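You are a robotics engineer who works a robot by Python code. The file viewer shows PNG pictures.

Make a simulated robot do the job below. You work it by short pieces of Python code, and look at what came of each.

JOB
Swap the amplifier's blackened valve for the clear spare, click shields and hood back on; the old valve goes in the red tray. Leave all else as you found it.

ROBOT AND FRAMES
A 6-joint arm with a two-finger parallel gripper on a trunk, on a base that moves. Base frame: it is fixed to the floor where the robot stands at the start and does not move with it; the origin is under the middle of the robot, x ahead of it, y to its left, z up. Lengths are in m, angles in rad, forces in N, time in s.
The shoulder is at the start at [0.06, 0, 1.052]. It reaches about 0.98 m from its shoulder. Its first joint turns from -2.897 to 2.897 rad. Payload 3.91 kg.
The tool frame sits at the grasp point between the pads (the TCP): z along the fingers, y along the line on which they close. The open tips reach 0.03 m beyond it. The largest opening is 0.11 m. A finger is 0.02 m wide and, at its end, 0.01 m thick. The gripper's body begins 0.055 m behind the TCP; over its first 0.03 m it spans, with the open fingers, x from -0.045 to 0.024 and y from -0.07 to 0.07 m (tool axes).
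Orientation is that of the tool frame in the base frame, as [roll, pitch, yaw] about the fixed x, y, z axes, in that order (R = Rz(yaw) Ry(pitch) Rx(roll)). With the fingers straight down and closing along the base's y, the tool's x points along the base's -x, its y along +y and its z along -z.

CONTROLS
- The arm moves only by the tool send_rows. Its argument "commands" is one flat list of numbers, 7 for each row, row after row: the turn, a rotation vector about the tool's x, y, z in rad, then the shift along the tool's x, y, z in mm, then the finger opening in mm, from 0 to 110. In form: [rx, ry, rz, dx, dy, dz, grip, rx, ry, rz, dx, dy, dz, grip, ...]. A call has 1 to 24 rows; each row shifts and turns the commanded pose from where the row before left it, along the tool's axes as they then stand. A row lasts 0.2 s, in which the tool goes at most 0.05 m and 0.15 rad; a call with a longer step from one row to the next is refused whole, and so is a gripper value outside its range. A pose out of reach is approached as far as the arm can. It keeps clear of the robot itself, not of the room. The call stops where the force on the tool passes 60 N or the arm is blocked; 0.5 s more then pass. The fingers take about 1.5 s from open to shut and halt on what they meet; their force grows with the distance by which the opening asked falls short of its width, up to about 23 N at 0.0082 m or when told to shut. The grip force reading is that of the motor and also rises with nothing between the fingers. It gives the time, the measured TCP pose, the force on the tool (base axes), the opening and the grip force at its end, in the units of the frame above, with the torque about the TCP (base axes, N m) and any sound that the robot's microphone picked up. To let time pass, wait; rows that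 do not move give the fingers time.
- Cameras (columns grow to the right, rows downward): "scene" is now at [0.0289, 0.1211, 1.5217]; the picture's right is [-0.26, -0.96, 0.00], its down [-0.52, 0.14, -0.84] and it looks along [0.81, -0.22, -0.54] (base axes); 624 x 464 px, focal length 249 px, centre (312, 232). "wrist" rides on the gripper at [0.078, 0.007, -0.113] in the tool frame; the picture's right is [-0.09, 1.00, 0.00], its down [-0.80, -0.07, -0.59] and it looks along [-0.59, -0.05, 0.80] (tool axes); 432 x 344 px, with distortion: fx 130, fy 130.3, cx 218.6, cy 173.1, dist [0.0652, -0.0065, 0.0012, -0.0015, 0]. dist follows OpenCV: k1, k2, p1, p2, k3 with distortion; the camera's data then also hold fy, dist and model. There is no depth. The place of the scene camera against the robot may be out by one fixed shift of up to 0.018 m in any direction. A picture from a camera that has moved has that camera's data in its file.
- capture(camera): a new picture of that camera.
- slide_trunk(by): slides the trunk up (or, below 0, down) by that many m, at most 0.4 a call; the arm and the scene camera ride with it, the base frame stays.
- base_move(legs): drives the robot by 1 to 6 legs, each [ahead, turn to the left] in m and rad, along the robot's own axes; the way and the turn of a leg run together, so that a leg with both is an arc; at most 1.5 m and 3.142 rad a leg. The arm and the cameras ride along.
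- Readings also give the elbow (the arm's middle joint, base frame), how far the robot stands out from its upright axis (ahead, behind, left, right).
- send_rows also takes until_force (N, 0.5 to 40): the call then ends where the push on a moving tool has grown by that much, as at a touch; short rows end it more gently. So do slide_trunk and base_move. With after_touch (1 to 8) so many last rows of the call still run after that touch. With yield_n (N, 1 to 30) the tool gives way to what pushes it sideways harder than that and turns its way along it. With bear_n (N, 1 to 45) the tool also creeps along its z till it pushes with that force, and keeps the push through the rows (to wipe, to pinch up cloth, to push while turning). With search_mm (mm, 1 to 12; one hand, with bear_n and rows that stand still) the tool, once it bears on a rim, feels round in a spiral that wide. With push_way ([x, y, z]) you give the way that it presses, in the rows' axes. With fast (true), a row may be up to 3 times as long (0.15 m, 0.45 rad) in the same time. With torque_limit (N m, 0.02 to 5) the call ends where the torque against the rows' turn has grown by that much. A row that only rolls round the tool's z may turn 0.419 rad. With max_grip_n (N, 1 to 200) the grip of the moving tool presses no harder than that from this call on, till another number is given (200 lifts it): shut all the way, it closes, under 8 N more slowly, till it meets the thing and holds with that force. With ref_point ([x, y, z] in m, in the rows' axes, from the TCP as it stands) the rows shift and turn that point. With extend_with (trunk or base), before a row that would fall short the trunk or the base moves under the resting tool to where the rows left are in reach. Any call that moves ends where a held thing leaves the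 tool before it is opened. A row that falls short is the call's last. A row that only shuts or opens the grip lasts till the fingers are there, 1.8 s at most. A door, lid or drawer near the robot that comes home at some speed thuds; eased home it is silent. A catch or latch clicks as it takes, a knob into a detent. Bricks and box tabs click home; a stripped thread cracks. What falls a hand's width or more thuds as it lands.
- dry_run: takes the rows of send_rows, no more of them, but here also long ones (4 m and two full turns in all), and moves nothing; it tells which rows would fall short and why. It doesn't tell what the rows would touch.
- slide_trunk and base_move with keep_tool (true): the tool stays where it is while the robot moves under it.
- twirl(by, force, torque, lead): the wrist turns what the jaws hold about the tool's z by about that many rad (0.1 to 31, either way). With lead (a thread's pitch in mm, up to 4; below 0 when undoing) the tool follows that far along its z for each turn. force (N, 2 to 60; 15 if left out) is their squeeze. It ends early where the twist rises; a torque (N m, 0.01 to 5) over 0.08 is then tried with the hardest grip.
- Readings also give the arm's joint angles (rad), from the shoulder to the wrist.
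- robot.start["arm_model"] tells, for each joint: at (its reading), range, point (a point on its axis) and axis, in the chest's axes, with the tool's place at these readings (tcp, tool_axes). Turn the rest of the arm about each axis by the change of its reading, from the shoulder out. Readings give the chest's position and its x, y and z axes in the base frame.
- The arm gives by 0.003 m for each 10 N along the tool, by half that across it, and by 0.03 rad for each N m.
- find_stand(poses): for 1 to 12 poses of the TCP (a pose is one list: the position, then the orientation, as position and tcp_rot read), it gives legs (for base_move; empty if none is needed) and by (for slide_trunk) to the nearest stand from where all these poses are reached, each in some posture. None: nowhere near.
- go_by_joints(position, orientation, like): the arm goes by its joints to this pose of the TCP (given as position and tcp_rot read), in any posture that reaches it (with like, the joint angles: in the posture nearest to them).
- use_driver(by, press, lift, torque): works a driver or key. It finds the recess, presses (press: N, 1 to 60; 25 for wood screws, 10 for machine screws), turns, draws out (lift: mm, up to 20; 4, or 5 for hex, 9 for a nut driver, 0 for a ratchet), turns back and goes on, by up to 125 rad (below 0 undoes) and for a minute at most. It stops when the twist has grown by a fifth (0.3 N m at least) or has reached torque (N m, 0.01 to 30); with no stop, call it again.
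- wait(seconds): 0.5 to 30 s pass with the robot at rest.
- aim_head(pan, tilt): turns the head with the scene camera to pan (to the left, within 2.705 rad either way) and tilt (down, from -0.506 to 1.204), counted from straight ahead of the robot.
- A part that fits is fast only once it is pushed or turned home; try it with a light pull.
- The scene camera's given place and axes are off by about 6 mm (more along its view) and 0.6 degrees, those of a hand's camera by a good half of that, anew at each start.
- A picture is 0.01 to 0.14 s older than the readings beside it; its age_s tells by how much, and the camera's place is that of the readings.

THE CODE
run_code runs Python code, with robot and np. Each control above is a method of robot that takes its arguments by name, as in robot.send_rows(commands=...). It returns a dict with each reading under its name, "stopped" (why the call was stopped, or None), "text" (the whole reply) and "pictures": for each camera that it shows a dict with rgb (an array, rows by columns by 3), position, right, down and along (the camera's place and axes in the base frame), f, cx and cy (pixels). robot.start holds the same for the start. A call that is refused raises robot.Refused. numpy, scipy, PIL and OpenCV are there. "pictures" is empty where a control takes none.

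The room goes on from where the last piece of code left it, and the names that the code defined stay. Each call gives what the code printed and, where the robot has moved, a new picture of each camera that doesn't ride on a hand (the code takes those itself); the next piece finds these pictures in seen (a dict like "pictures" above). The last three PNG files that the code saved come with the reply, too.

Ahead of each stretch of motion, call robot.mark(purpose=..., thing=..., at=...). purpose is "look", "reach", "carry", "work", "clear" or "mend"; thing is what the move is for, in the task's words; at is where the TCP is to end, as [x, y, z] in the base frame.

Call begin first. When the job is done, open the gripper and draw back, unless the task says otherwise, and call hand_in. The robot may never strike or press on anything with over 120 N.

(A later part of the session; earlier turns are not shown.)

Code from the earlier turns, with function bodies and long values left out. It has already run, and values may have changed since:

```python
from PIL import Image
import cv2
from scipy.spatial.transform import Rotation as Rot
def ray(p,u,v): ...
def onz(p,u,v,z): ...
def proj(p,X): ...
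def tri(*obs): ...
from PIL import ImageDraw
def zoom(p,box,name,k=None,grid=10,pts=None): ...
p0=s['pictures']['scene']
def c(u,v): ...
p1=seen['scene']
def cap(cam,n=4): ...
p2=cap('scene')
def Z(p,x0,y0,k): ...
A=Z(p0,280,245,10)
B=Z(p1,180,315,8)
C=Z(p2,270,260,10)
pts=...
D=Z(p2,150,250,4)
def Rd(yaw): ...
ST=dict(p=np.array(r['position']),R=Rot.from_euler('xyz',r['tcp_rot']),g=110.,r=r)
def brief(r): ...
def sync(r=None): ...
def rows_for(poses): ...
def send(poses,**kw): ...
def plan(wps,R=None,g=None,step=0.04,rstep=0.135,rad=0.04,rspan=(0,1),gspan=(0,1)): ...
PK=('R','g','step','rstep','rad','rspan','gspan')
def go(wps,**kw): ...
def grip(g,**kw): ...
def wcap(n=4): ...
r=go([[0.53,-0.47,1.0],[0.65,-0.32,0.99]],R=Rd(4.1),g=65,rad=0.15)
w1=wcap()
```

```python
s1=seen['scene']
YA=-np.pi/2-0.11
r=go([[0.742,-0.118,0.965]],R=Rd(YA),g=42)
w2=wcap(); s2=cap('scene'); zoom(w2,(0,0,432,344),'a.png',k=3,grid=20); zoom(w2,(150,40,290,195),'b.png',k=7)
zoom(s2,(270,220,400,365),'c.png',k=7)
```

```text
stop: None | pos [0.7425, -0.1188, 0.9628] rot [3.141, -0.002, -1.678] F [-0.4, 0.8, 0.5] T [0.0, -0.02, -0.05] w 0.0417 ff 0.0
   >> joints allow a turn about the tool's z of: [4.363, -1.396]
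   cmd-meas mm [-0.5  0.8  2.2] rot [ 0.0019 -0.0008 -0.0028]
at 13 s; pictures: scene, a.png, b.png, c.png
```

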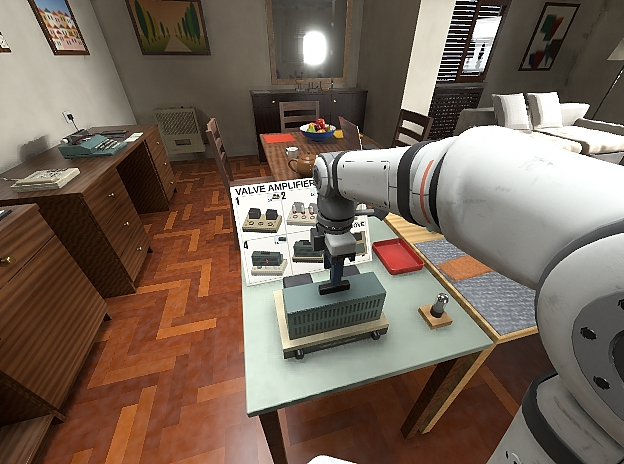

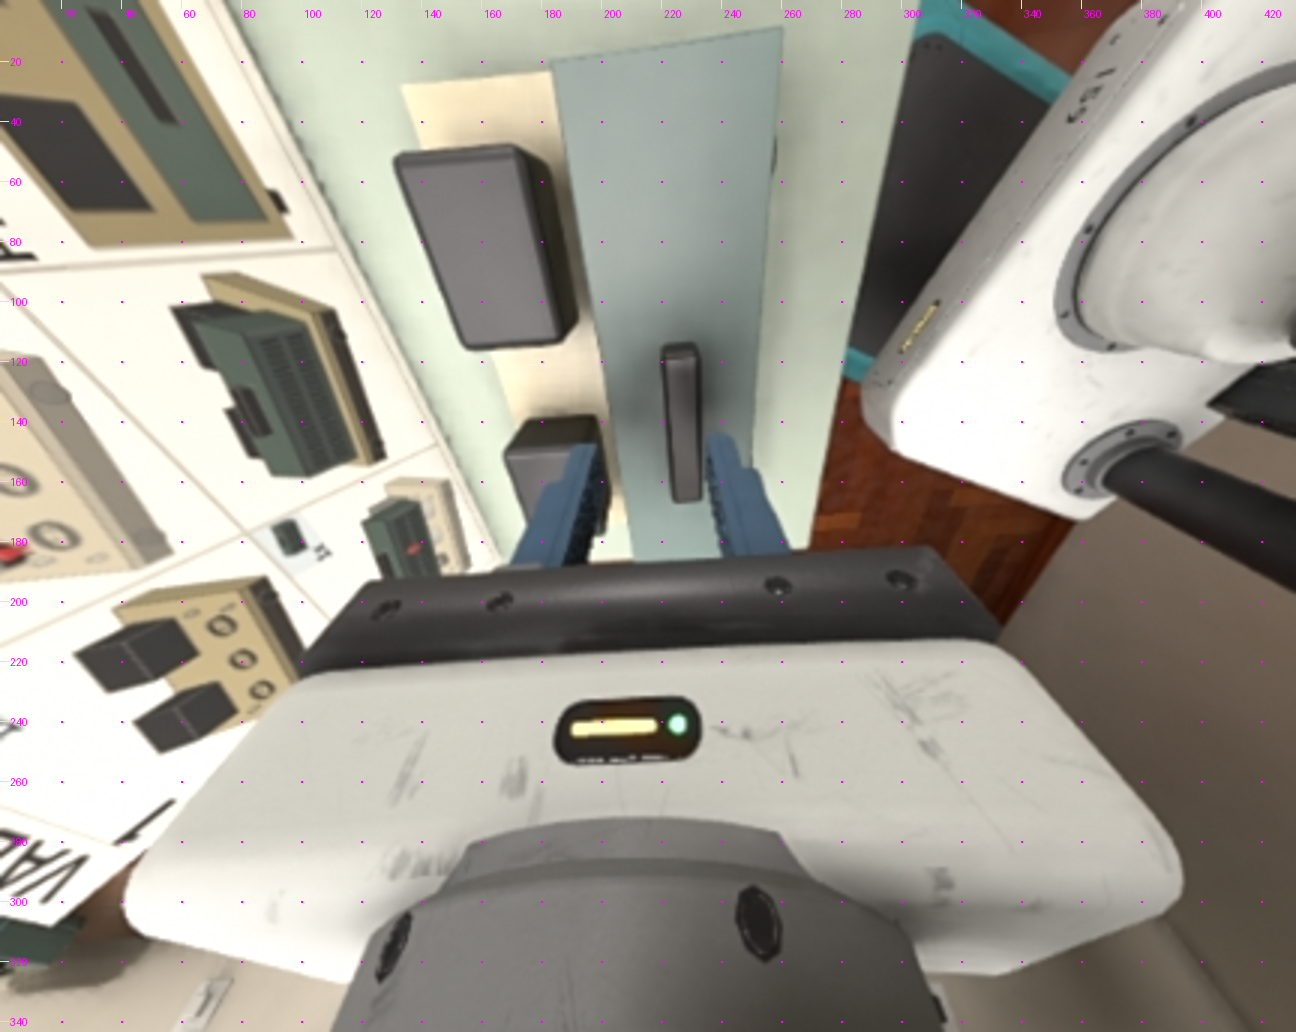

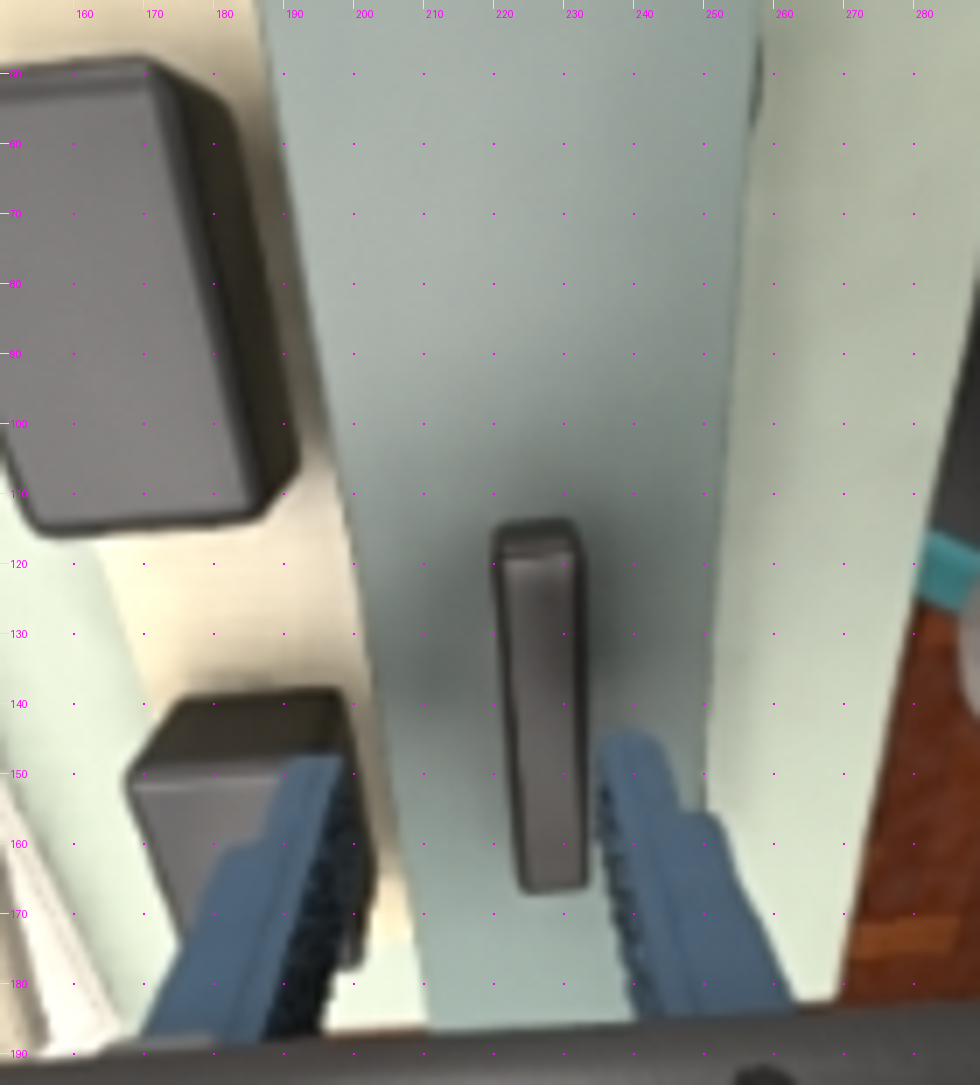

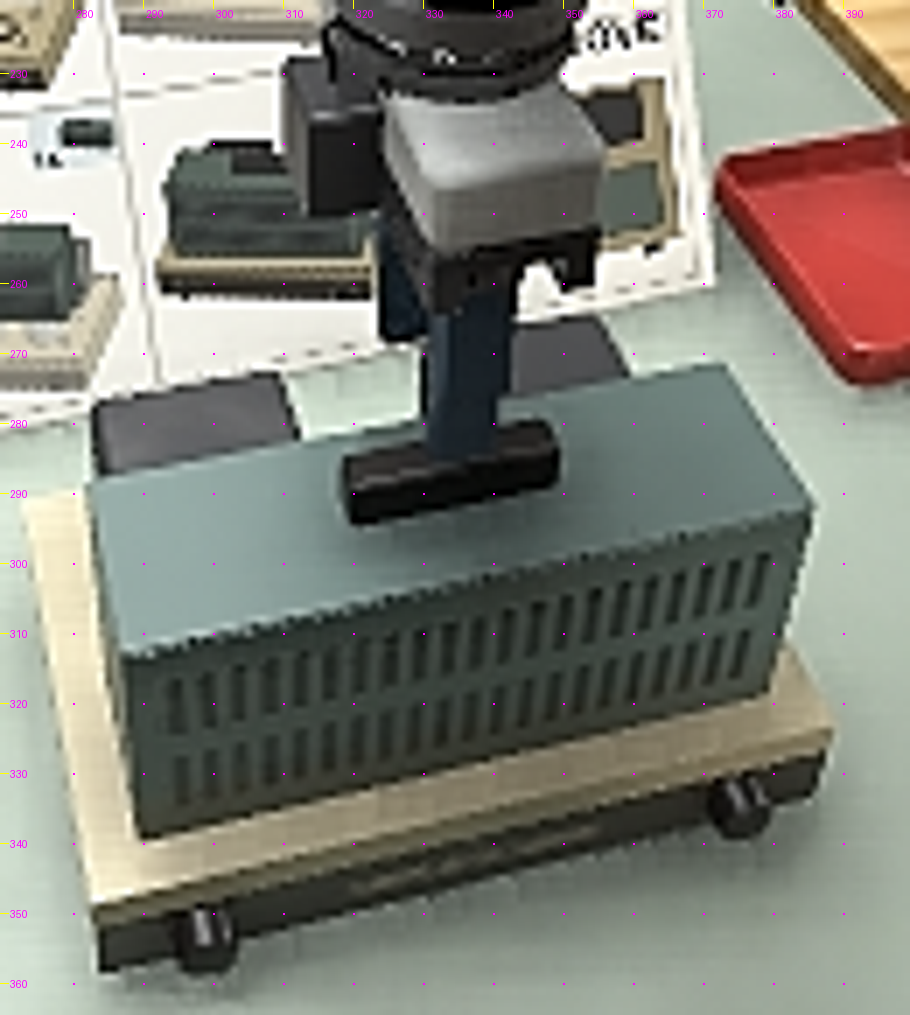

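```python
W1=Z(w1,0,0,3);W2=Z(w2,0,0,3);W2b=Z(w2,150,40,7);S2=Z(s2,270,220,7)
def tool(p,loc): return p['tcp']+Rot.from_euler('xyz',p['rot']).apply(loc)
def tips(p):
    h=p['w']/2
    return tool(p,[[x,sg*y,0.03] for sg in(-1,1) for x in(.01,-.01) for y in(h,h+.01)])
zoom(w2,(160,125,280,195),'a.png',k=10,pts=proj(w2,tips(w2)))
zoom(s2,(300,240,370,300),'b.png',k=12,pts=proj(s2,tips(w2)))
print('hFR',tri(W1(705,540),W2(783,27)),tri(W2(783,27),C(1165,322)))
print('hBR',tri(W2(551,60),C(1035,117)))
print('barR',tri(W2b(538,555),C(790,215)),'barL',tri(W2b(553,890),C(492,273)))
print('chFR',tri(W1(696,428),C(1190,637)),'botFR',tri(W1(693,474),C(1100,588)))
for z in (.875,.885):
    e=[onz(*W2(u,v),z) for u,v in [(783,27),(753,440),(551,60),(633,555)]]
    print(e, np.arctan2(*(e[1]-e[0])[:2]),np.arctan2(*(e[3]-e[2])[:2]))
    print([onz(*W2b(u,v),z+.016) for u,v in [(538,555),(553,890),(493,570),(586,570)]])
print('spare',tri(W1(556,285),D(1172,185)),tri(W1(571,337),D(1074,232)),tri(W1(631,287),D(1126,303)),tri(W1(578,198),D(1211,283)))
print('tableBR',tri(W1(106,499),(p2,379,216)),'yellow',tri(W1(85,500),(p2,382,213)))
```

```text
hFR (array([ 0.6819, -0.2289,  0.8942]), [np.float64(0.000878777586390696), np.float64(0.0008787775863907038)]) (array([ 0.6865, -0.2232,  0.8969]), [np.float64(0.006199831458439874), np.float64(0.006199831458439926)])
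hBR (array([ 0.7542, -0.2324,  0.8923]), [np.float64(0.005612469619835494), np.float64(0.00561246961983544)])
barR (array([ 0.7288, -0.1493,  0.9125]), [np.float64(0.004118305923159851), np.float64(0.00411830592315996)]) barL (array([ 0.7364, -0.0809,  0.9116]), [np.float64(0.00354611216491944), np.float64(0.0035461121649192026)])
chFR (array([ 0.6705, -0.2463,  0.7763]), [np.float64(0.011265943538131016), np.float64(0.011265943538131208)]) botFR (array([ 0.6887, -0.2227,  0.793 ]), [np.float64(0.0039566870062692555), np.float64(0.0039566870062689614)])
[array([ 0.678 , -0.2331,  0.875 ]), array([ 0.693 , -0.0926,  0.875 ]), array([ 0.7535, -0.2414,  0.875 ]), array([ 0.7781, -0.0233,  0.875 ])] 0.10661114209304942 0.11246833584178943
[array([ 0.7258, -0.147 ,  0.891 ]), array([ 0.7345, -0.0701,  0.891 ]), array([ 0.7348, -0.1461,  0.891 ]), array([ 0.7171, -0.1425,  0.891 ])]
[array([ 0.6804, -0.2312,  0.885 ]), array([ 0.6947, -0.0976,  0.885 ]), array([ 0.7522, -0.239 ,  0.885 ]), array([ 0.7756, -0.0317,  0.885 ])] 0.1066111420930491 0.11246833584178956
[array([ 0.7259, -0.1496,  0.901 ]), array([ 0.7342, -0.0767,  0.901 ]), array([ 0.7345, -0.1486,  0.901 ]), array([ 0.7176, -0.1452,  0.901 ])]
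spare (array([ 0.6699, -0.3938,  0.8224]), [np.float64(0.007822274997365328), np.float64(0.007822274997365245)]) (array([ 0.7043, -0.3677,  0.7469]), [np.float64(0.006614728275711014), np.float64(0.006614728275711078)]) (array([ 0.6436, -0.3604,  0.7515]), [np.float64(0.008846117807564677), np.float64(0.00884611780756465)]) (array([ 0.6357, -0.4198,  0.7558]), [np.float64(0.0076747897228703925), np.float64(0.007674789722870423)])
tableBR (array([ 1.204 , -0.5643,  0.7184]), [np.float64(0.0016904956856671385), np.float64(0.0016904956856668468)]) yellow (array([ 1.1898, -0.5668,  0.7396]), [np.float64(0.0002983884945732883), np.float64(0.00029838849457329173)])
at 13 s; pictures: a.png, b.png
```

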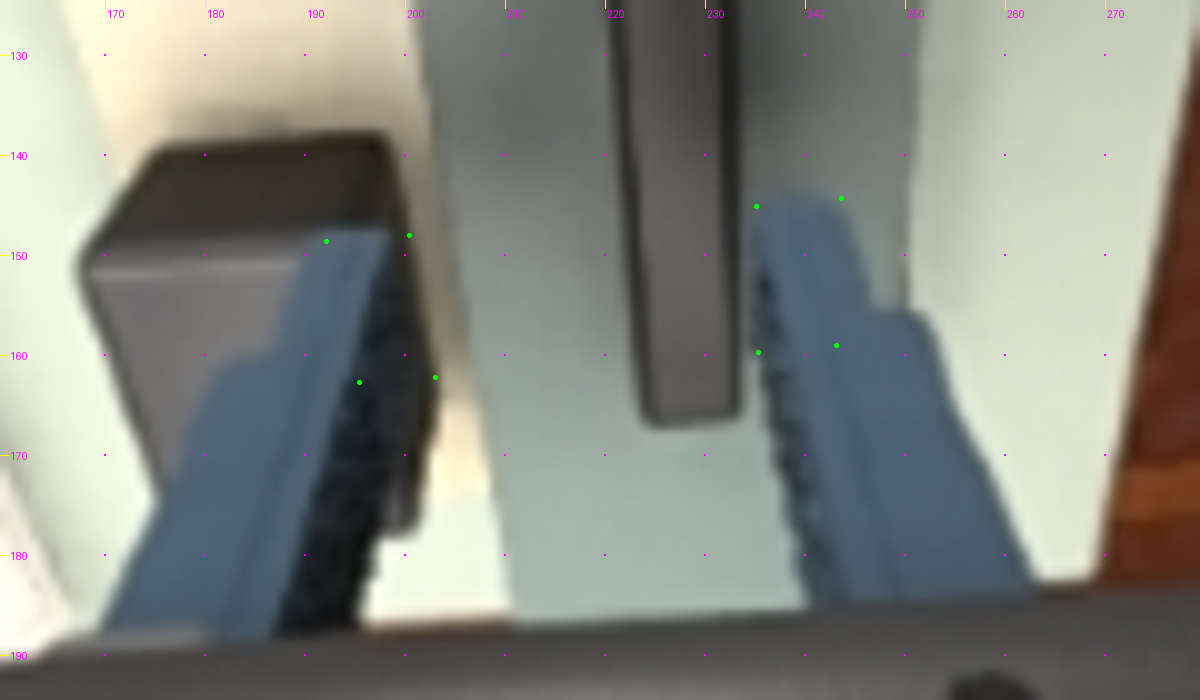

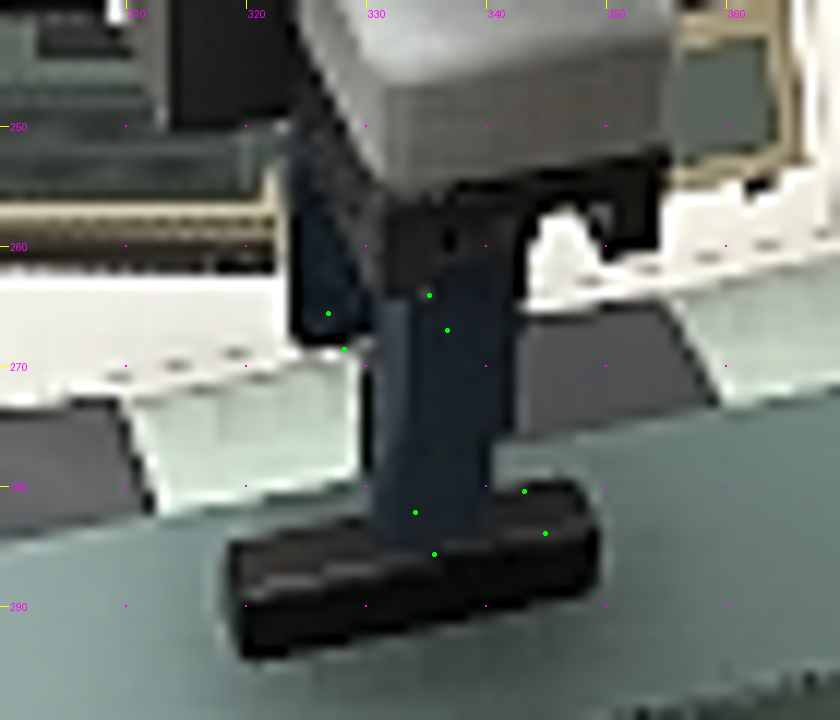

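```python
zoom(w1,(130,55,270,195),'a.png',k=8)
zoom(s1,(400,250,500,360),'b.png',k=10,pts=proj(s1,tips(w1)))
zoom(w2,(110,0,290,125),'c.png',k=7)
```

```text
at 13 s; pictures: a.png, b.png, c.png
```

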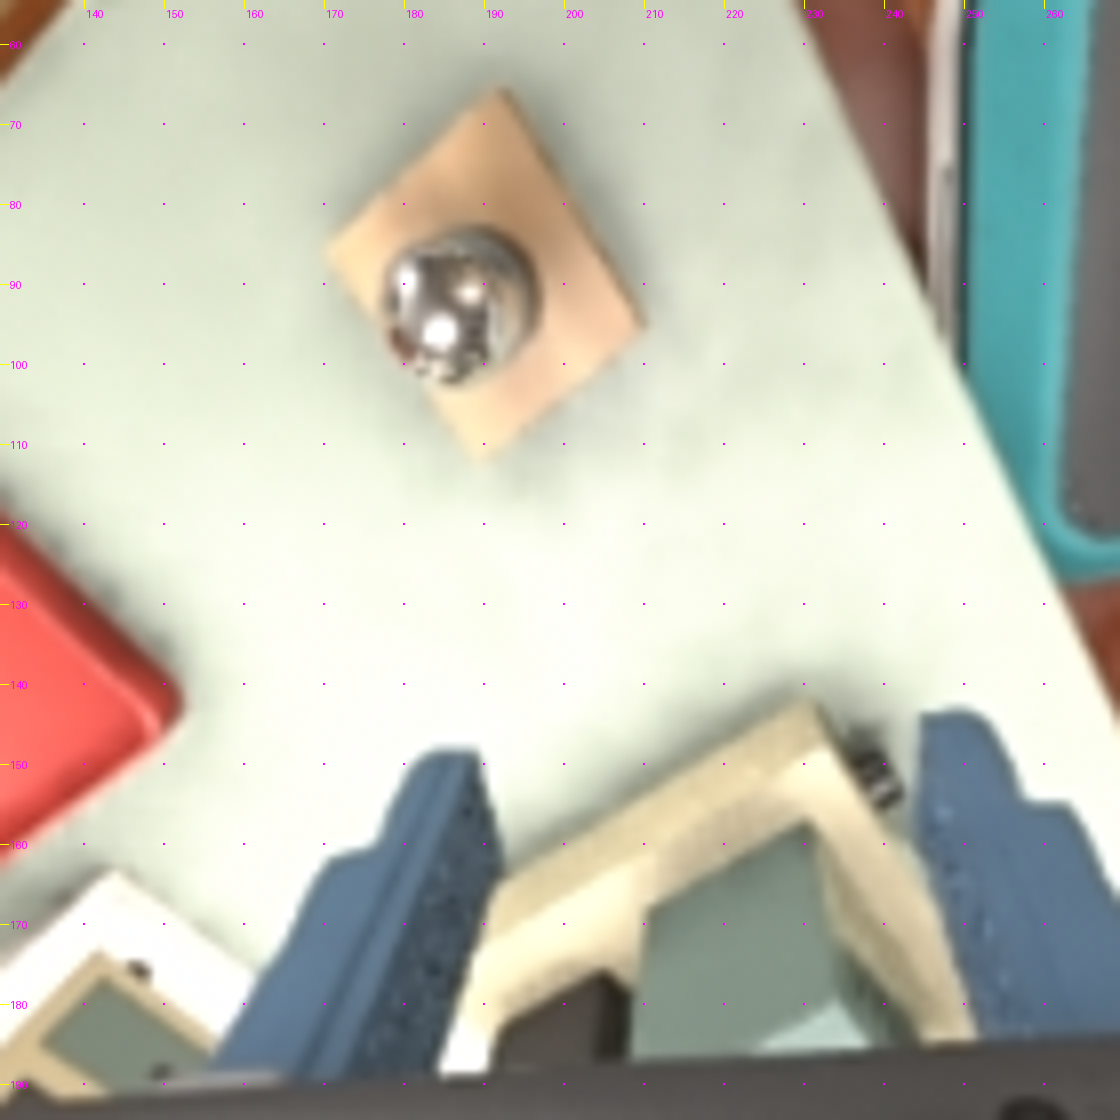

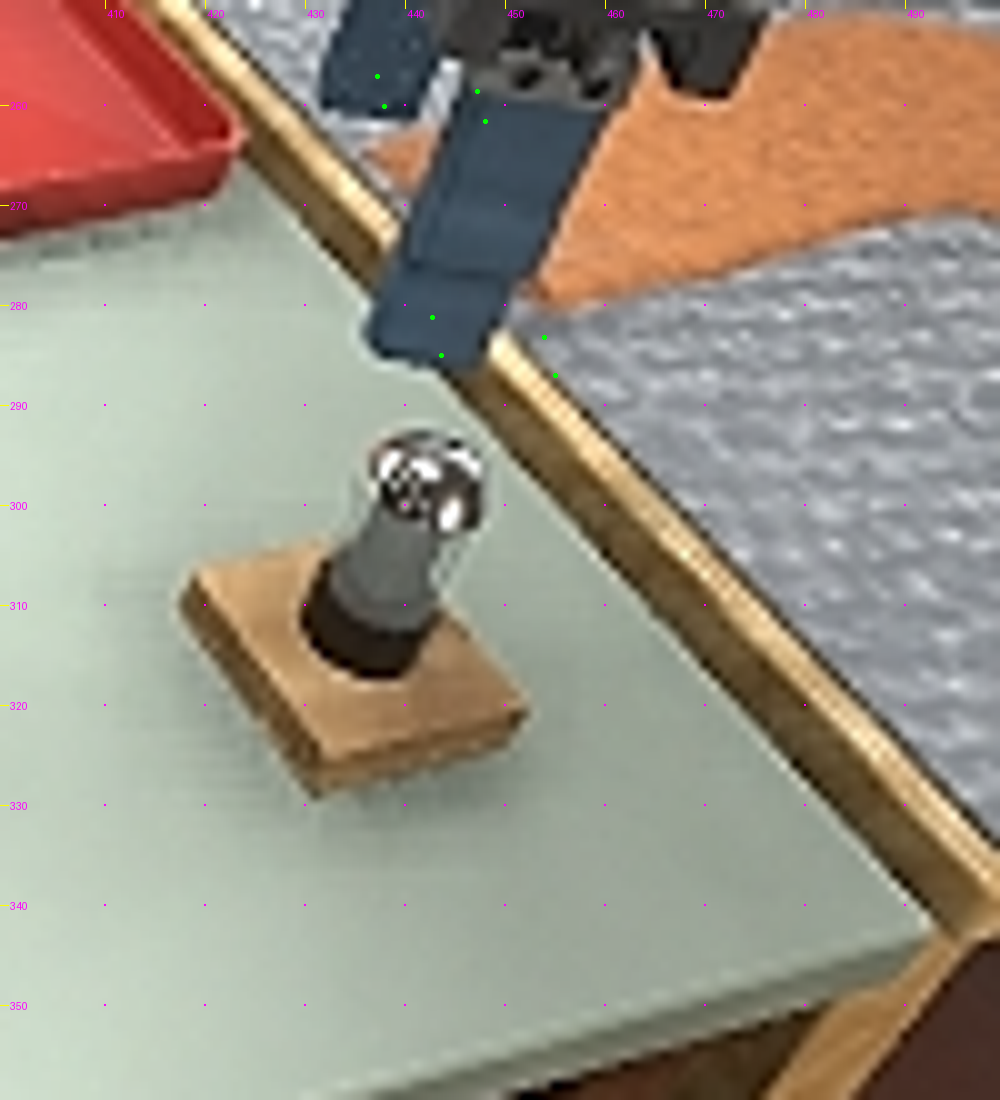

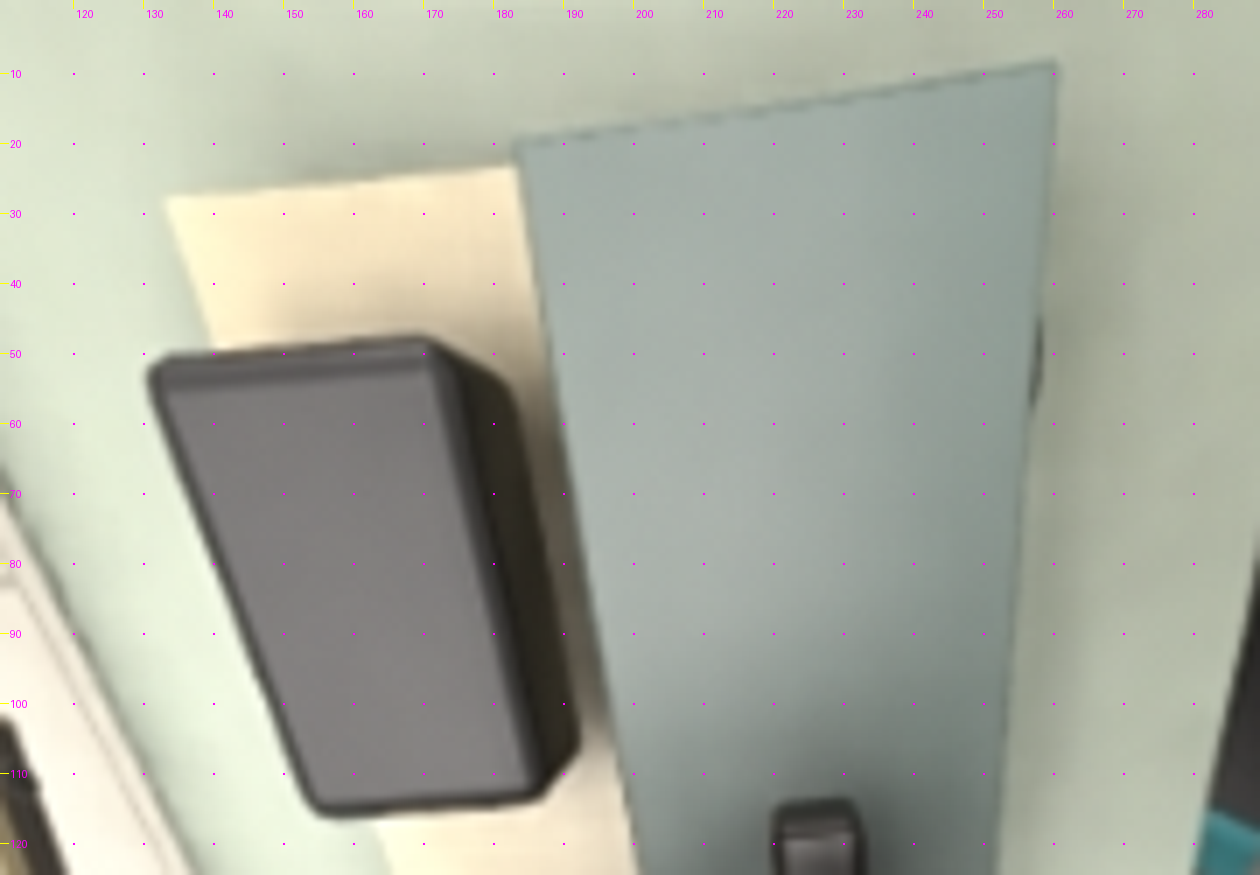

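```python
from scipy.optimize import least_squares
W1a=Z(w1,130,55,8);S1=Z(s1,400,250,10);W2c=Z(w2,110,0,7);W2t=Z(w2,160,125,10);S2t=Z(s2,300,240,12)
def corr(p,M):
    k='w' if 'dist' in p else 's'
    Rm=np.stack([p['right'],p['down'],p['along']],1)
    q=dict(p); q['position']=p['position']+Rm@np.array([M[k+'t%d'%i] for i in range(3)])
    R2=Rm@Rot.from_rotvec([M[k+'r%d'%i] for i in range(3)]).as_matrix()
    q['right'],q['down'],q['along']=R2.T
    return q
M=dict(x0=.731,y0=-.117,yaw=-.11,a=.035,b=.112,zt=.89,zd=.795,bl=.033,zb=.906,cb=.13,cf=-.05,cr=.11,bx=.67,by=-.39,byaw=-.11,bh=.03,bz=.755,ztab=.74,tipx=.01)
prior={}
for i in range(3):
    M['st%d'%i]=M['sr%d'%i]=M['wt%d'%i]=M['wr%d'%i]=0.
    prior['st%d'%i]=(0,.012);prior['sr%d'%i]=(0,.01);prior['wt%d'%i]=(0,.003);prior['wr%d'%i]=(0,.006)
prior['tipx']=(.01,.001)
def amp(M,u,v,z):
    c_,s_=np.cos(M['yaw']),np.sin(M['yaw']); return np.array([M['x0']+c_*u-s_*v,M['y0']+s_*u+c_*v,z])
def blk(M,u,v,z):
    c_,s_=np.cos(M['byaw']),np.sin(M['byaw']);u*=M['bh'];v*=M['bh']; return np.array([M['bx']+c_*u-s_*v,M['by']+s_*u+c_*v,z])
OBS=[]
def add(f,*os,sg=.6):
    for o in os: OBS.append((f,o,sg))
add(lambda M:amp(M,-M['a'],-M['b'],M['zt']),C(1165,322),W2c(1058,60),W1a(836,1003))
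add(lambda M:amp(M,M['a'],-M['b'],M['zt']),C(1035,117),W2c(512,139))
add(lambda M:amp(M,-M['a'],M['b'],M['zt']),C(172,535))
add(lambda M:amp(M,M['a'],M['b'],M['zt']),C(122,290))
add(lambda M:amp(M,-M['a'],M['b'],M['zd']),C(197,800))
add(lambda M:amp(M,-M['a'],-M['b'],M['zd']),C(1100,588),W1a(809,818))
add(lambda M:amp(M,M['a'],-M['b'],M['zd']),W1a(647,906))
add(lambda M:amp(M,M['cf'],-M['cb'],M['zd']),C(1190,637),W1a(820,745),sg=1)
add(lambda M:amp(M,M['cf'],M['cb'],M['zd']),C(130,892),sg=1)
add(lambda M:amp(M,M['cr'],M['cb'],M['zd']),S2(20,500),sg=1)
add(lambda M:amp(M,M['cr'],-M['cb'],M['zd']),W2c(162,197),sg=1)
add(lambda M:amp(M,0,-M['bl'],M['zb']),C(788,215),W2b(538,553),sg=1)
add(lambda M:amp(M,0,M['bl'],M['zb']),C(494,273),W2b(553,888),sg=1)
add(lambda M:blk(M,-1,1,M['bz']),S1(324,765),W1a(648,326))
add(lambda M:blk(M,-1,-1,M['bz']),S1(531,708),W1a(500,84))
add(lambda M:blk(M,1,1,M['bz']),S1(192,567),W1a(483,467))
add(lambda M:blk(M,1,-1,M['bz']),W1a(322,250))
add(lambda M:blk(M,-1,1,M['ztab']),S1(313,801))
add(lambda M:blk(M,1,1,M['ztab']),S1(179,604))
def tip(p,sx,sy,o): return lambda M:tool(p,[sx*M['tipx'],sy*(p['w']/2+o),.03])
add(tip(w2,1,-1,0),W2t(392,228));add(tip(w2,1,1,0),W2t(752,200));add(tip(w2,-1,-1,0),W2t(425,385),sg=2)
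add(tip(w1,1,-1,0),W1a(478,748));add(tip(w1,1,1,0),W1a(919,712));add(tip(w1,-1,-1,0),W1a(506,868),sg=1)
add(tip(w2,-1,1,.009),S2t(380,552),sg=1);add(tip(w2,1,1,.009),S2t(492,535),sg=1);add(tip(w2,-1,-1,0),S2t(302,348),sg=1)
add(tip(w1,-1,1,.009),S1(372,358),sg=1);add(tip(w1,1,1,.009),S1(478,378),sg=1);add(tip(w1,-1,-1,0),S1(324,110),sg=1)
def fit(show=True):
    keys=list(M)
    def res(x):
        m=dict(zip(keys,x)); cache={}; out=[]
        for f,(p,u,v),sg in OBS:
            if id(p) not in cache: cache[id(p)]=corr(p,m)
            out+=list((proj(cache[id(p)],f(m))[0]-[u,v])/sg)
        return np.array(out+[(m[k]-a)/b for k,(a,b) in prior.items()])
    o=least_squares(res,[M[k] for k in keys],x_scale=.01,loss='soft_l1',f_scale=2)
    sd=np.sqrt(np.diag(np.linalg.pinv(o.jac.T@o.jac)))
    M.update(zip(keys,o.x))
    if show: print(', '.join('%s=%.4f(%.1f)'%(k,M[k],s_*1e3) for k,s_ in zip(keys,sd))); print(np.round(o.fun,1))
fit()
```

```text
x0=0.7295(0.7), y0=-0.1190(0.9), yaw=-0.1087(4.8), a=0.0339(0.4), b=0.1124(0.8), zt=0.8955(1.5), zd=0.7968(2.2), bl=0.0335(0.9), zb=0.9162(2.0), cb=0.1307(1.3), cf=-0.0507(1.6), cr=0.1208(1.9), bx=0.6627(1.4), by=-0.3940(1.4), byaw=-0.1085(12.2), bh=0.0304(0.4), bz=0.7645(3.2), ztab=0.7490(3.5), tipx=0.0102(0.5), st0=0.0058(3.5), sr0=-0.0089(7.0), wt0=0.0006(0.8), wr0=-0.0058(5.2), st1=-0.0075(3.9), sr1=0.0019(6.1), wt1=-0.0000(1.0), wr1=-0.0023(4.0), st2=-0.0121(3.4), sr2=0.0001(4.1), wt2=0.0016(1.2), wr2=-0.0003(4.5)
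[ 0.1  0.5 -0.5 -0.1  0.1  0.5 -0.4 -0.3  0.4 -0.1 -0.1  0.1 -0.1 -0.1
 -0.1  0.4 -0.8  0.6 -0.2 -0.5 -0.8  0.9  0.6 -0.3  0.5  0.3 -0.2 -0.2
  0.4 -0.5  0.2 -0.1 -0.1  0.1  0.2 -0.2  0.4 -0.1  0.4  0.1  0.9 -0.5
 -0.1  1.1  0.3  0.4 -0.2 -0.6 -0.3  0.6 -0.2 -0.3  0.4  0.3 -0.2 -0.6
 -0.4  0.4  2.1 -0.8  0.7 -1.   0.4 -0.8 -0.4  0.8 -2.7  1.1 -0.1  0.
  0.5 -0.1  0.3 -0.5  0.   0.4 -0.3 -0.5  0.3 -0.6 -0.2  0.1  0.5 -0.9
  0.2 -1.  -0.6  0.2 -0.  -0.4 -1.   0.   0.5 -0.   0.2]
at 13 s; pictures: none, as the robot has not moved
```

```python
def toamp(X):
    c_,s_=np.cos(M['yaw']),np.sin(M['yaw']);dx,dy=X[0]-M['x0'],X[1]-M['y0']; return np.array([c_*dx+s_*dy,-s_*dx+c_*dy,X[2]])
def ortho(p,z,ur,vr,name,res=.0005,grid=.02):
    q=corr(p,M)
    U,V=np.meshgrid(np.arange(ur[1],ur[0],-res),np.arange(vr[1],vr[0],-res),indexing='ij')
    X=amp(M,U.ravel(),V.ravel(),np.full(U.size,z)).T
    uv=proj(q,X).astype(np.float32)
    im=Image.fromarray(cv2.remap(p['rgb'],uv[:,0].reshape(U.shape),uv[:,1].reshape(U.shape),cv2.INTER_CUBIC))
    d=ImageDraw.Draw(im)
    for u in np.arange(np.ceil(ur[0]/grid),ur[1]/grid)*grid:
        Y=(ur[1]-u)/res; d.text((2,Y-5),'%.0f'%(u*1e3),fill=(255,0,255))
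        for v in np.arange(np.ceil(vr[0]/grid),vr[1]/grid)*grid:
            Xp=(vr[1]-v)/res; d.rectangle([Xp-.5,Y-.5,Xp+.5,Y+.5],fill=(255,0,255)); d.text((Xp-8,2),'%.0f'%(v*1e3),fill=(255,0,255))
    if name: im.save(name)
    return im
ortho(w1,.75,(-.18,.32),(-.45,0),'a.png'); ortho(p2,.75,(-.18,.32),(-.42,.26),'b.png')
```

```text
at 13 s; pictures: a.png, b.png
```

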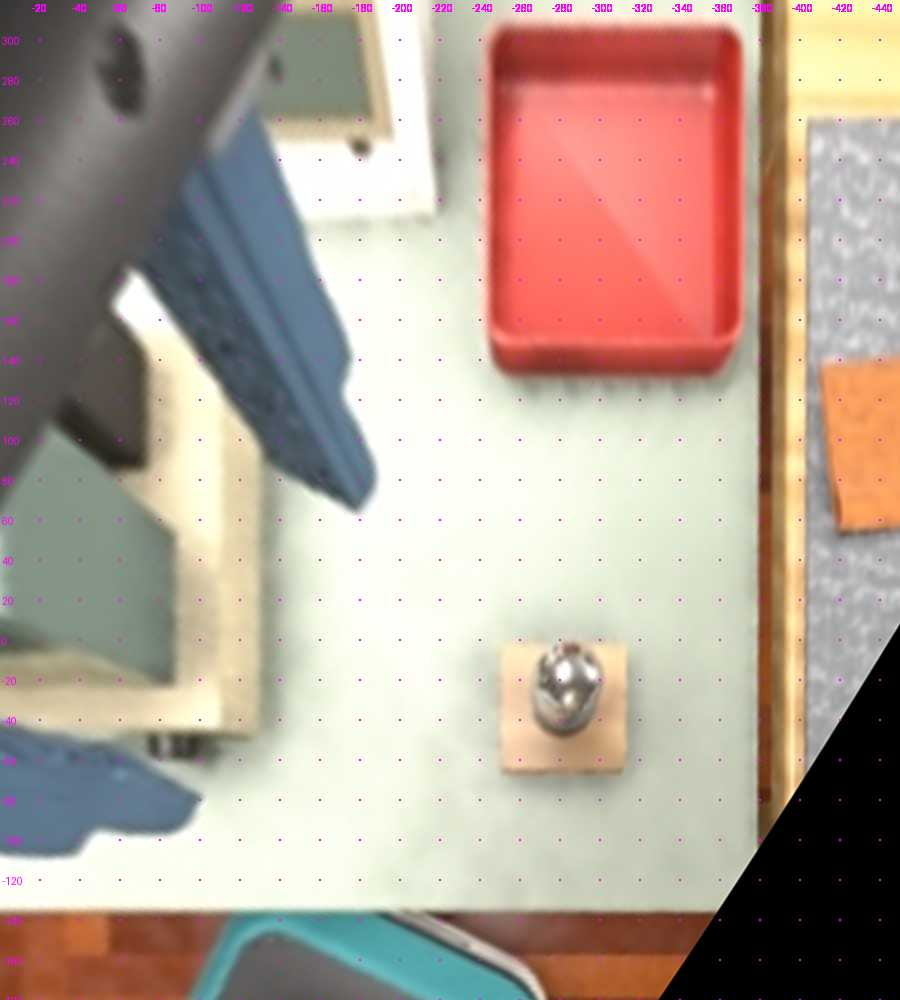

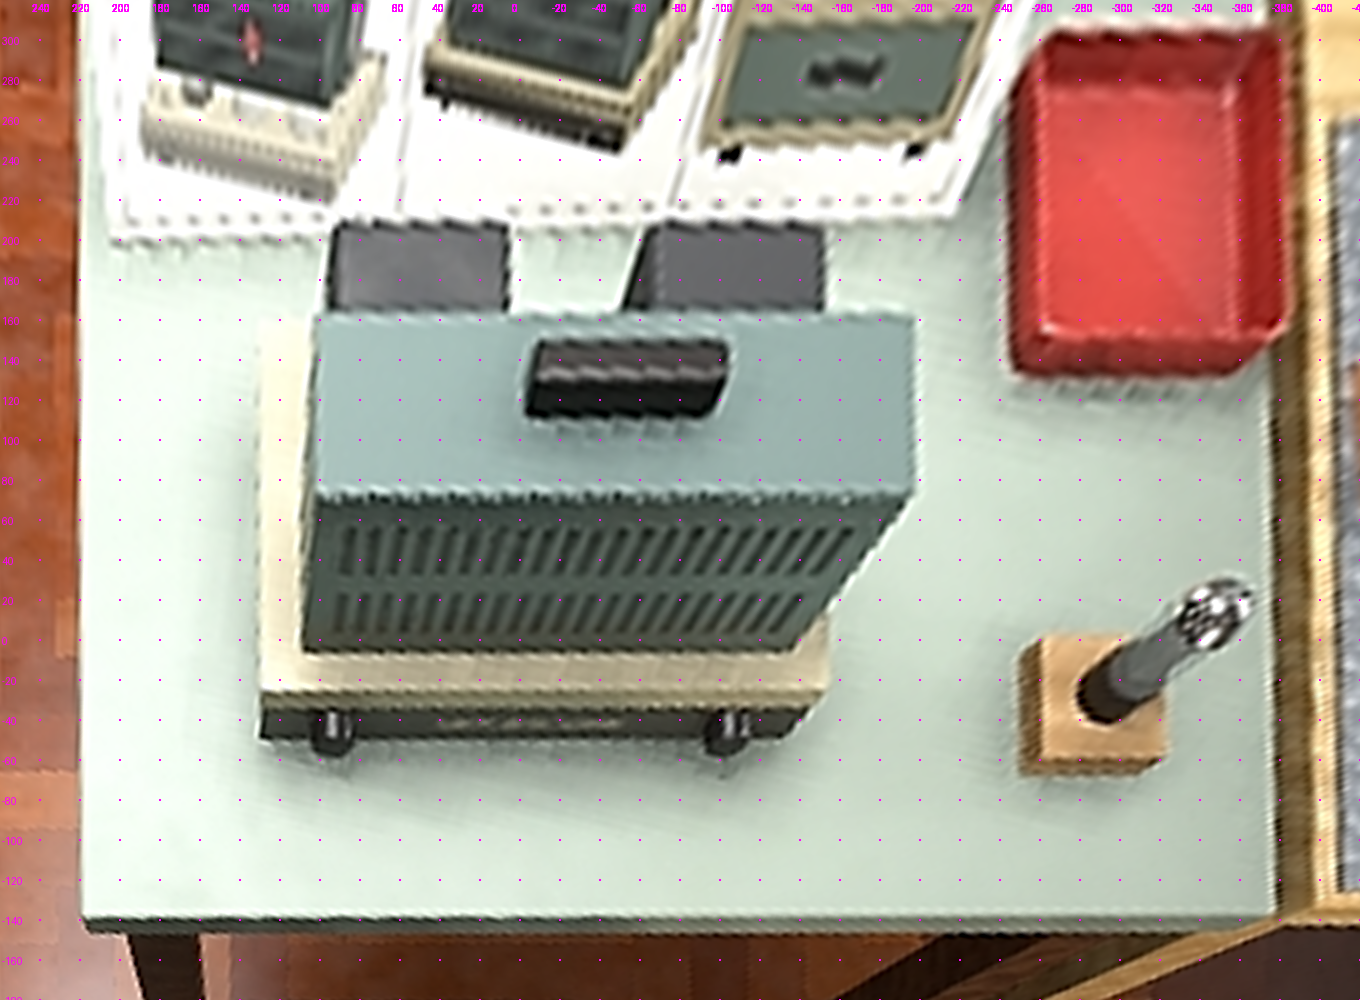

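```python
YA=-np.pi/2+M['yaw']
sync()
H=amp(M,0,0,.930)
robot.mark(purpose="reach",thing="hood",at=list(H))
r=go([H+[0,0,.02],H],R=Rd(YA),step=.015,rad=.01)
w3=wcap(2)
zoom(w3,(140,80,300,195),'a.png',k=7,pts=proj(corr(w3,M),[amp(M,0,v,M['zb']) for v in(-M['bl'],M['bl'])]))
print(toamp(r['position']))
```

```text
stop: None | pos [0.7293, -0.119, 0.9306] rot [3.141, -0.002, -1.68] F [0.1, 0.3, -0.4] T [-0.03, 0.01, 0.04] w 0.0417 ff 0.1
   >> joints allow a turn about the tool's z of: [4.363, -1.396]
   cmd-meas mm [ 0.2319  0.0042 -0.6   ] rot [ 0.0019 -0.0008  0.0005]
[-0.0002 -0.      0.9306]
at 14 s; pictures: scene, a.png
```

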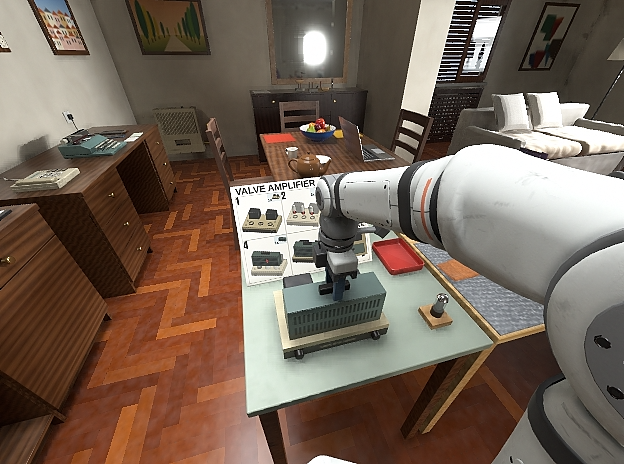

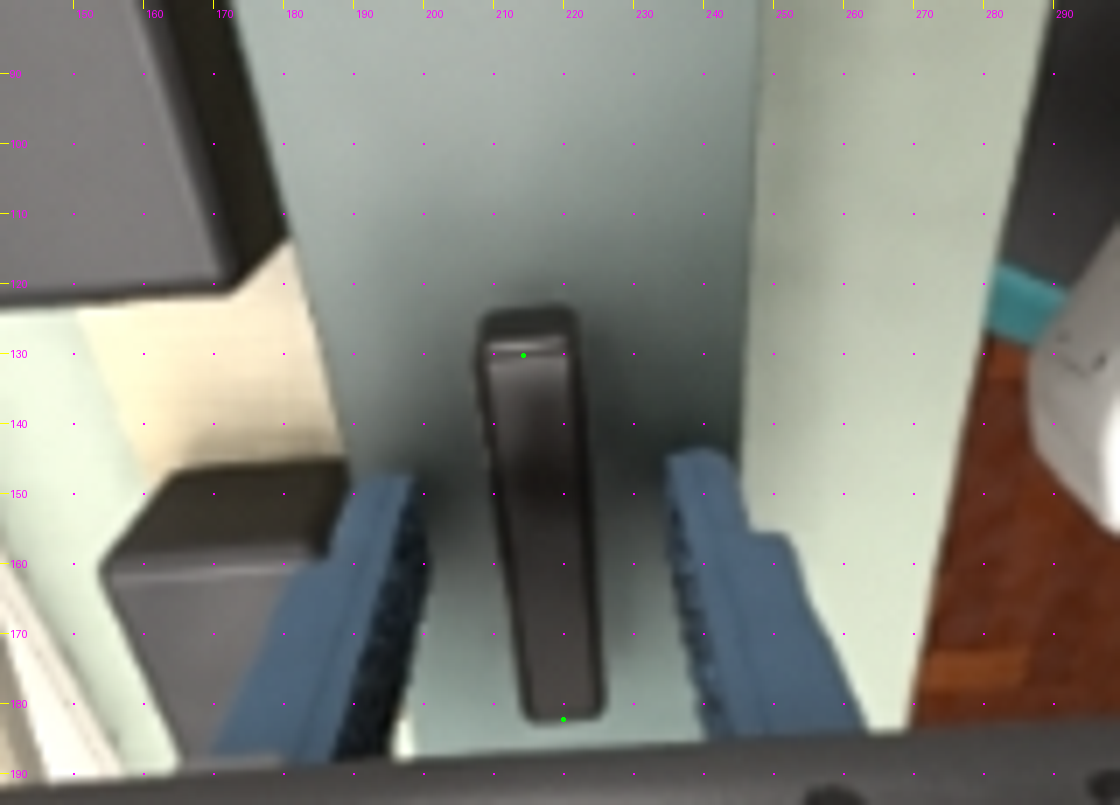

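```python
sync(); r=grip(0)
HOOD0=dict(p=np.array(r['position']),rot=np.array(r['tcp_rot']),F=r['wrist_force'])
w4=wcap(4)
robot.mark(purpose="work",thing="hood",at=list(H+[0,0,.015]))
sync(); r=go([ST['p']+[0,0,.015]],step=.003)
w5=wcap(4); s5=cap('scene')
zoom(w5,(100,0,340,195),'a.png',k=5); zoom(s5,(270,220,400,365),'b.png',k=7)
```

```text
stop: None | pos [0.7287, -0.1185, 0.9302] rot [3.141, 0.006, -1.678] F [1.1, 0.5, 0.7] T [0.04, -0.01, 0.0] w 0.0156 ff 23.4
   >> mean force: [-0.16, 0.61, -0.38]
   >> joints allow a turn about the tool's z of: [4.363, -1.396]
   cmd-meas mm [ 0.6 -0.5  0.4] rot [-0.008   0.0009 -0.002 ]
stop: None | pos [0.7294, -0.118, 0.9468] rot [-3.141, 0.006, -1.68] F [0.9, 0.5, -2.2] T [0.0, 0.04, -0.02] w 0.0155 ff 22.9
   >> joints allow a turn about the tool's z of: [4.363, -1.396]
   >> heard: pop
   cmd-meas mm [-0.7 -0.5 -1.6] rot [0.0001 0.0012 0.002 ]
at 17 s; pictures: scene, a.png, b.png
```

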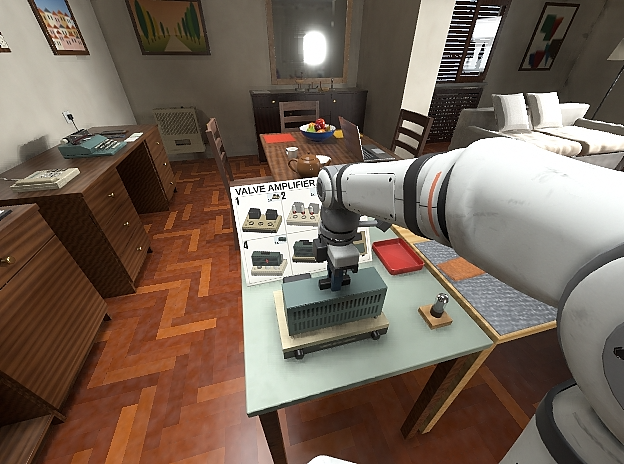

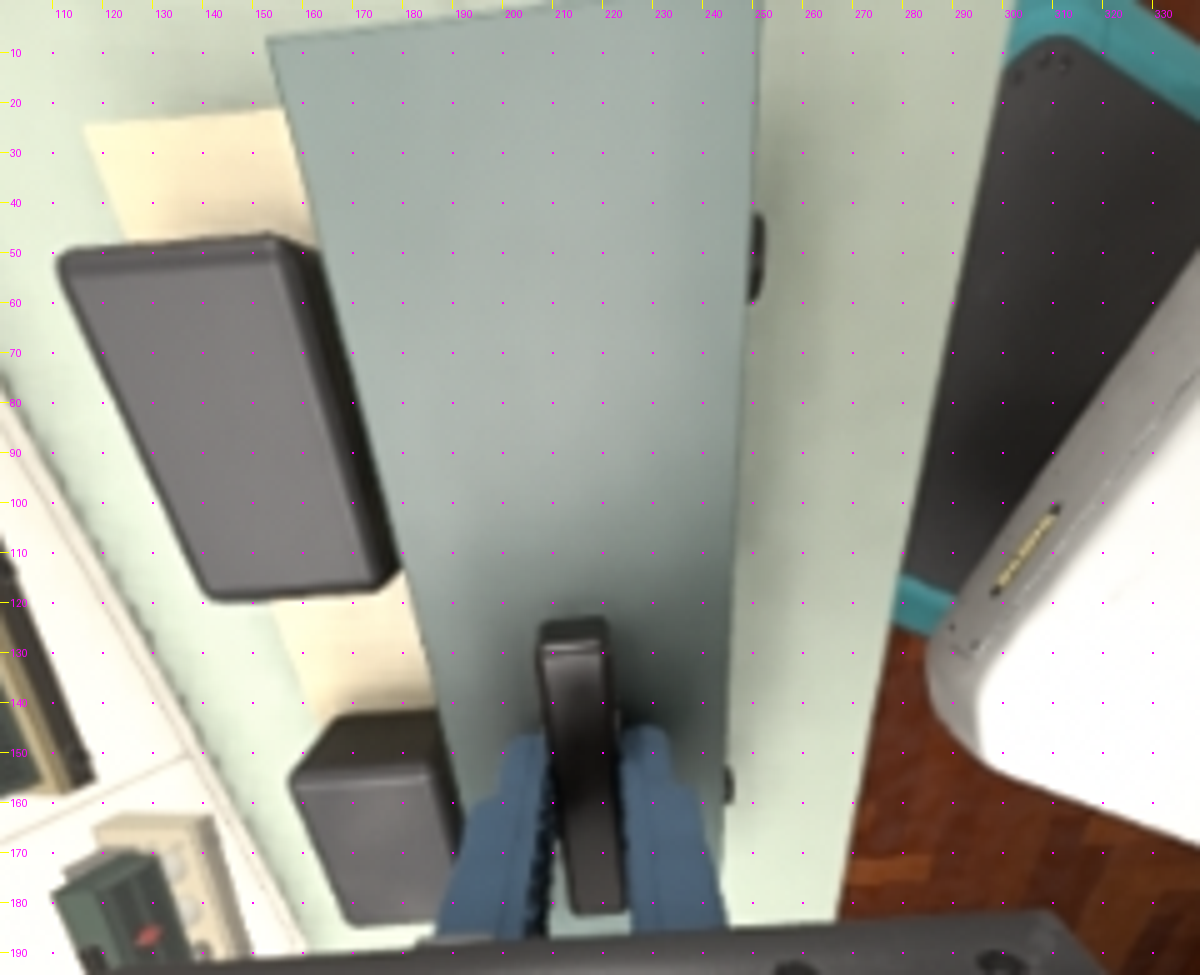

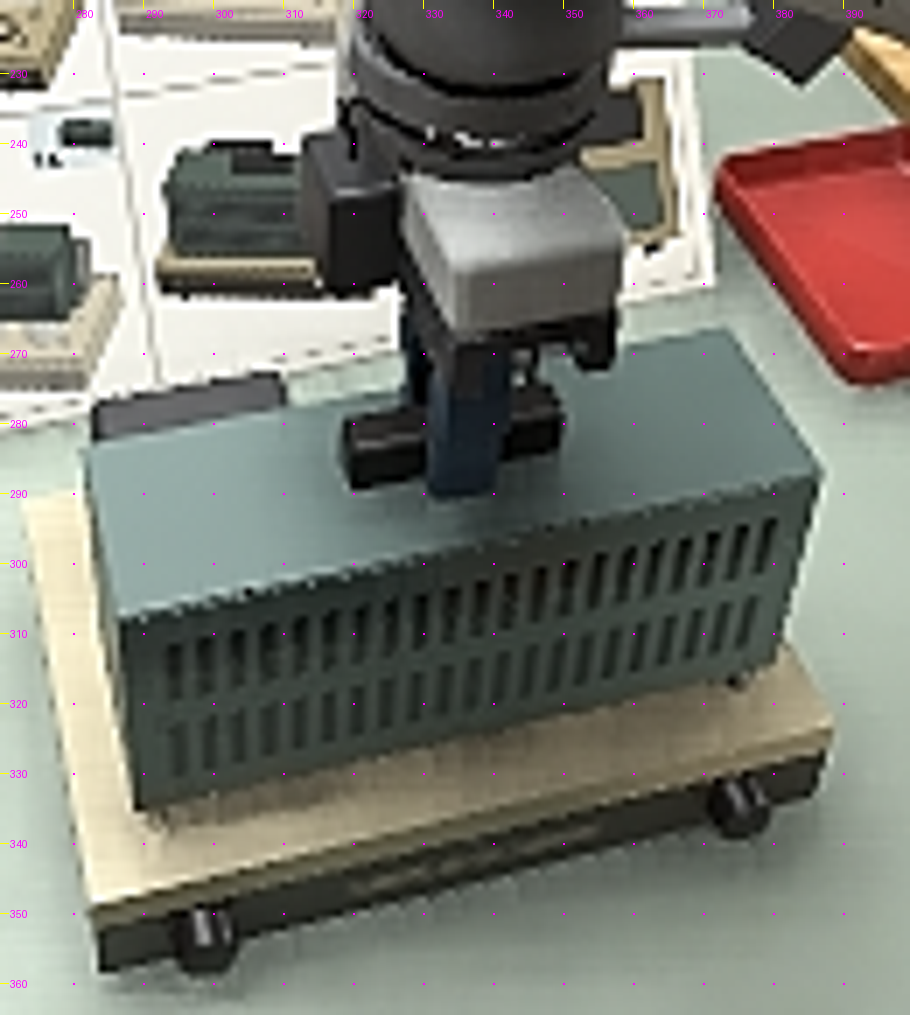

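```python
PARK=amp(M,.074,-.258,.884)
robot.mark(purpose="carry",thing="hood",at=list(PARK))
sync()
r=go([[*ST['p'][:2],1.06],[*PARK[:2],1.06],[*PARK[:2],.897]],R=Rd(YA),rad=.028,step=.035)
w6=wcap(4); s6=cap('scene')
zoom(w6,(0,0,432,220),'a.png',k=3,grid=20); zoom(s6,(265,235,465,365),'b.png',k=7)
```

```text
stop: None | pos [0.7735, -0.3836, 0.8966] rot [-3.14, -0.002, -1.681] F [-0.8, -0.2, -1.7] T [0.0, 0.03, -0.03] w 0.0155 ff 23.5
   >> joints allow a turn about the tool's z of: [4.887, -0.873]
   cmd-meas mm [1.5992 0.0979 0.4   ] rot [0.0022 0.0014 0.0015]
at 21 s; pictures: scene, a.png, b.png
```

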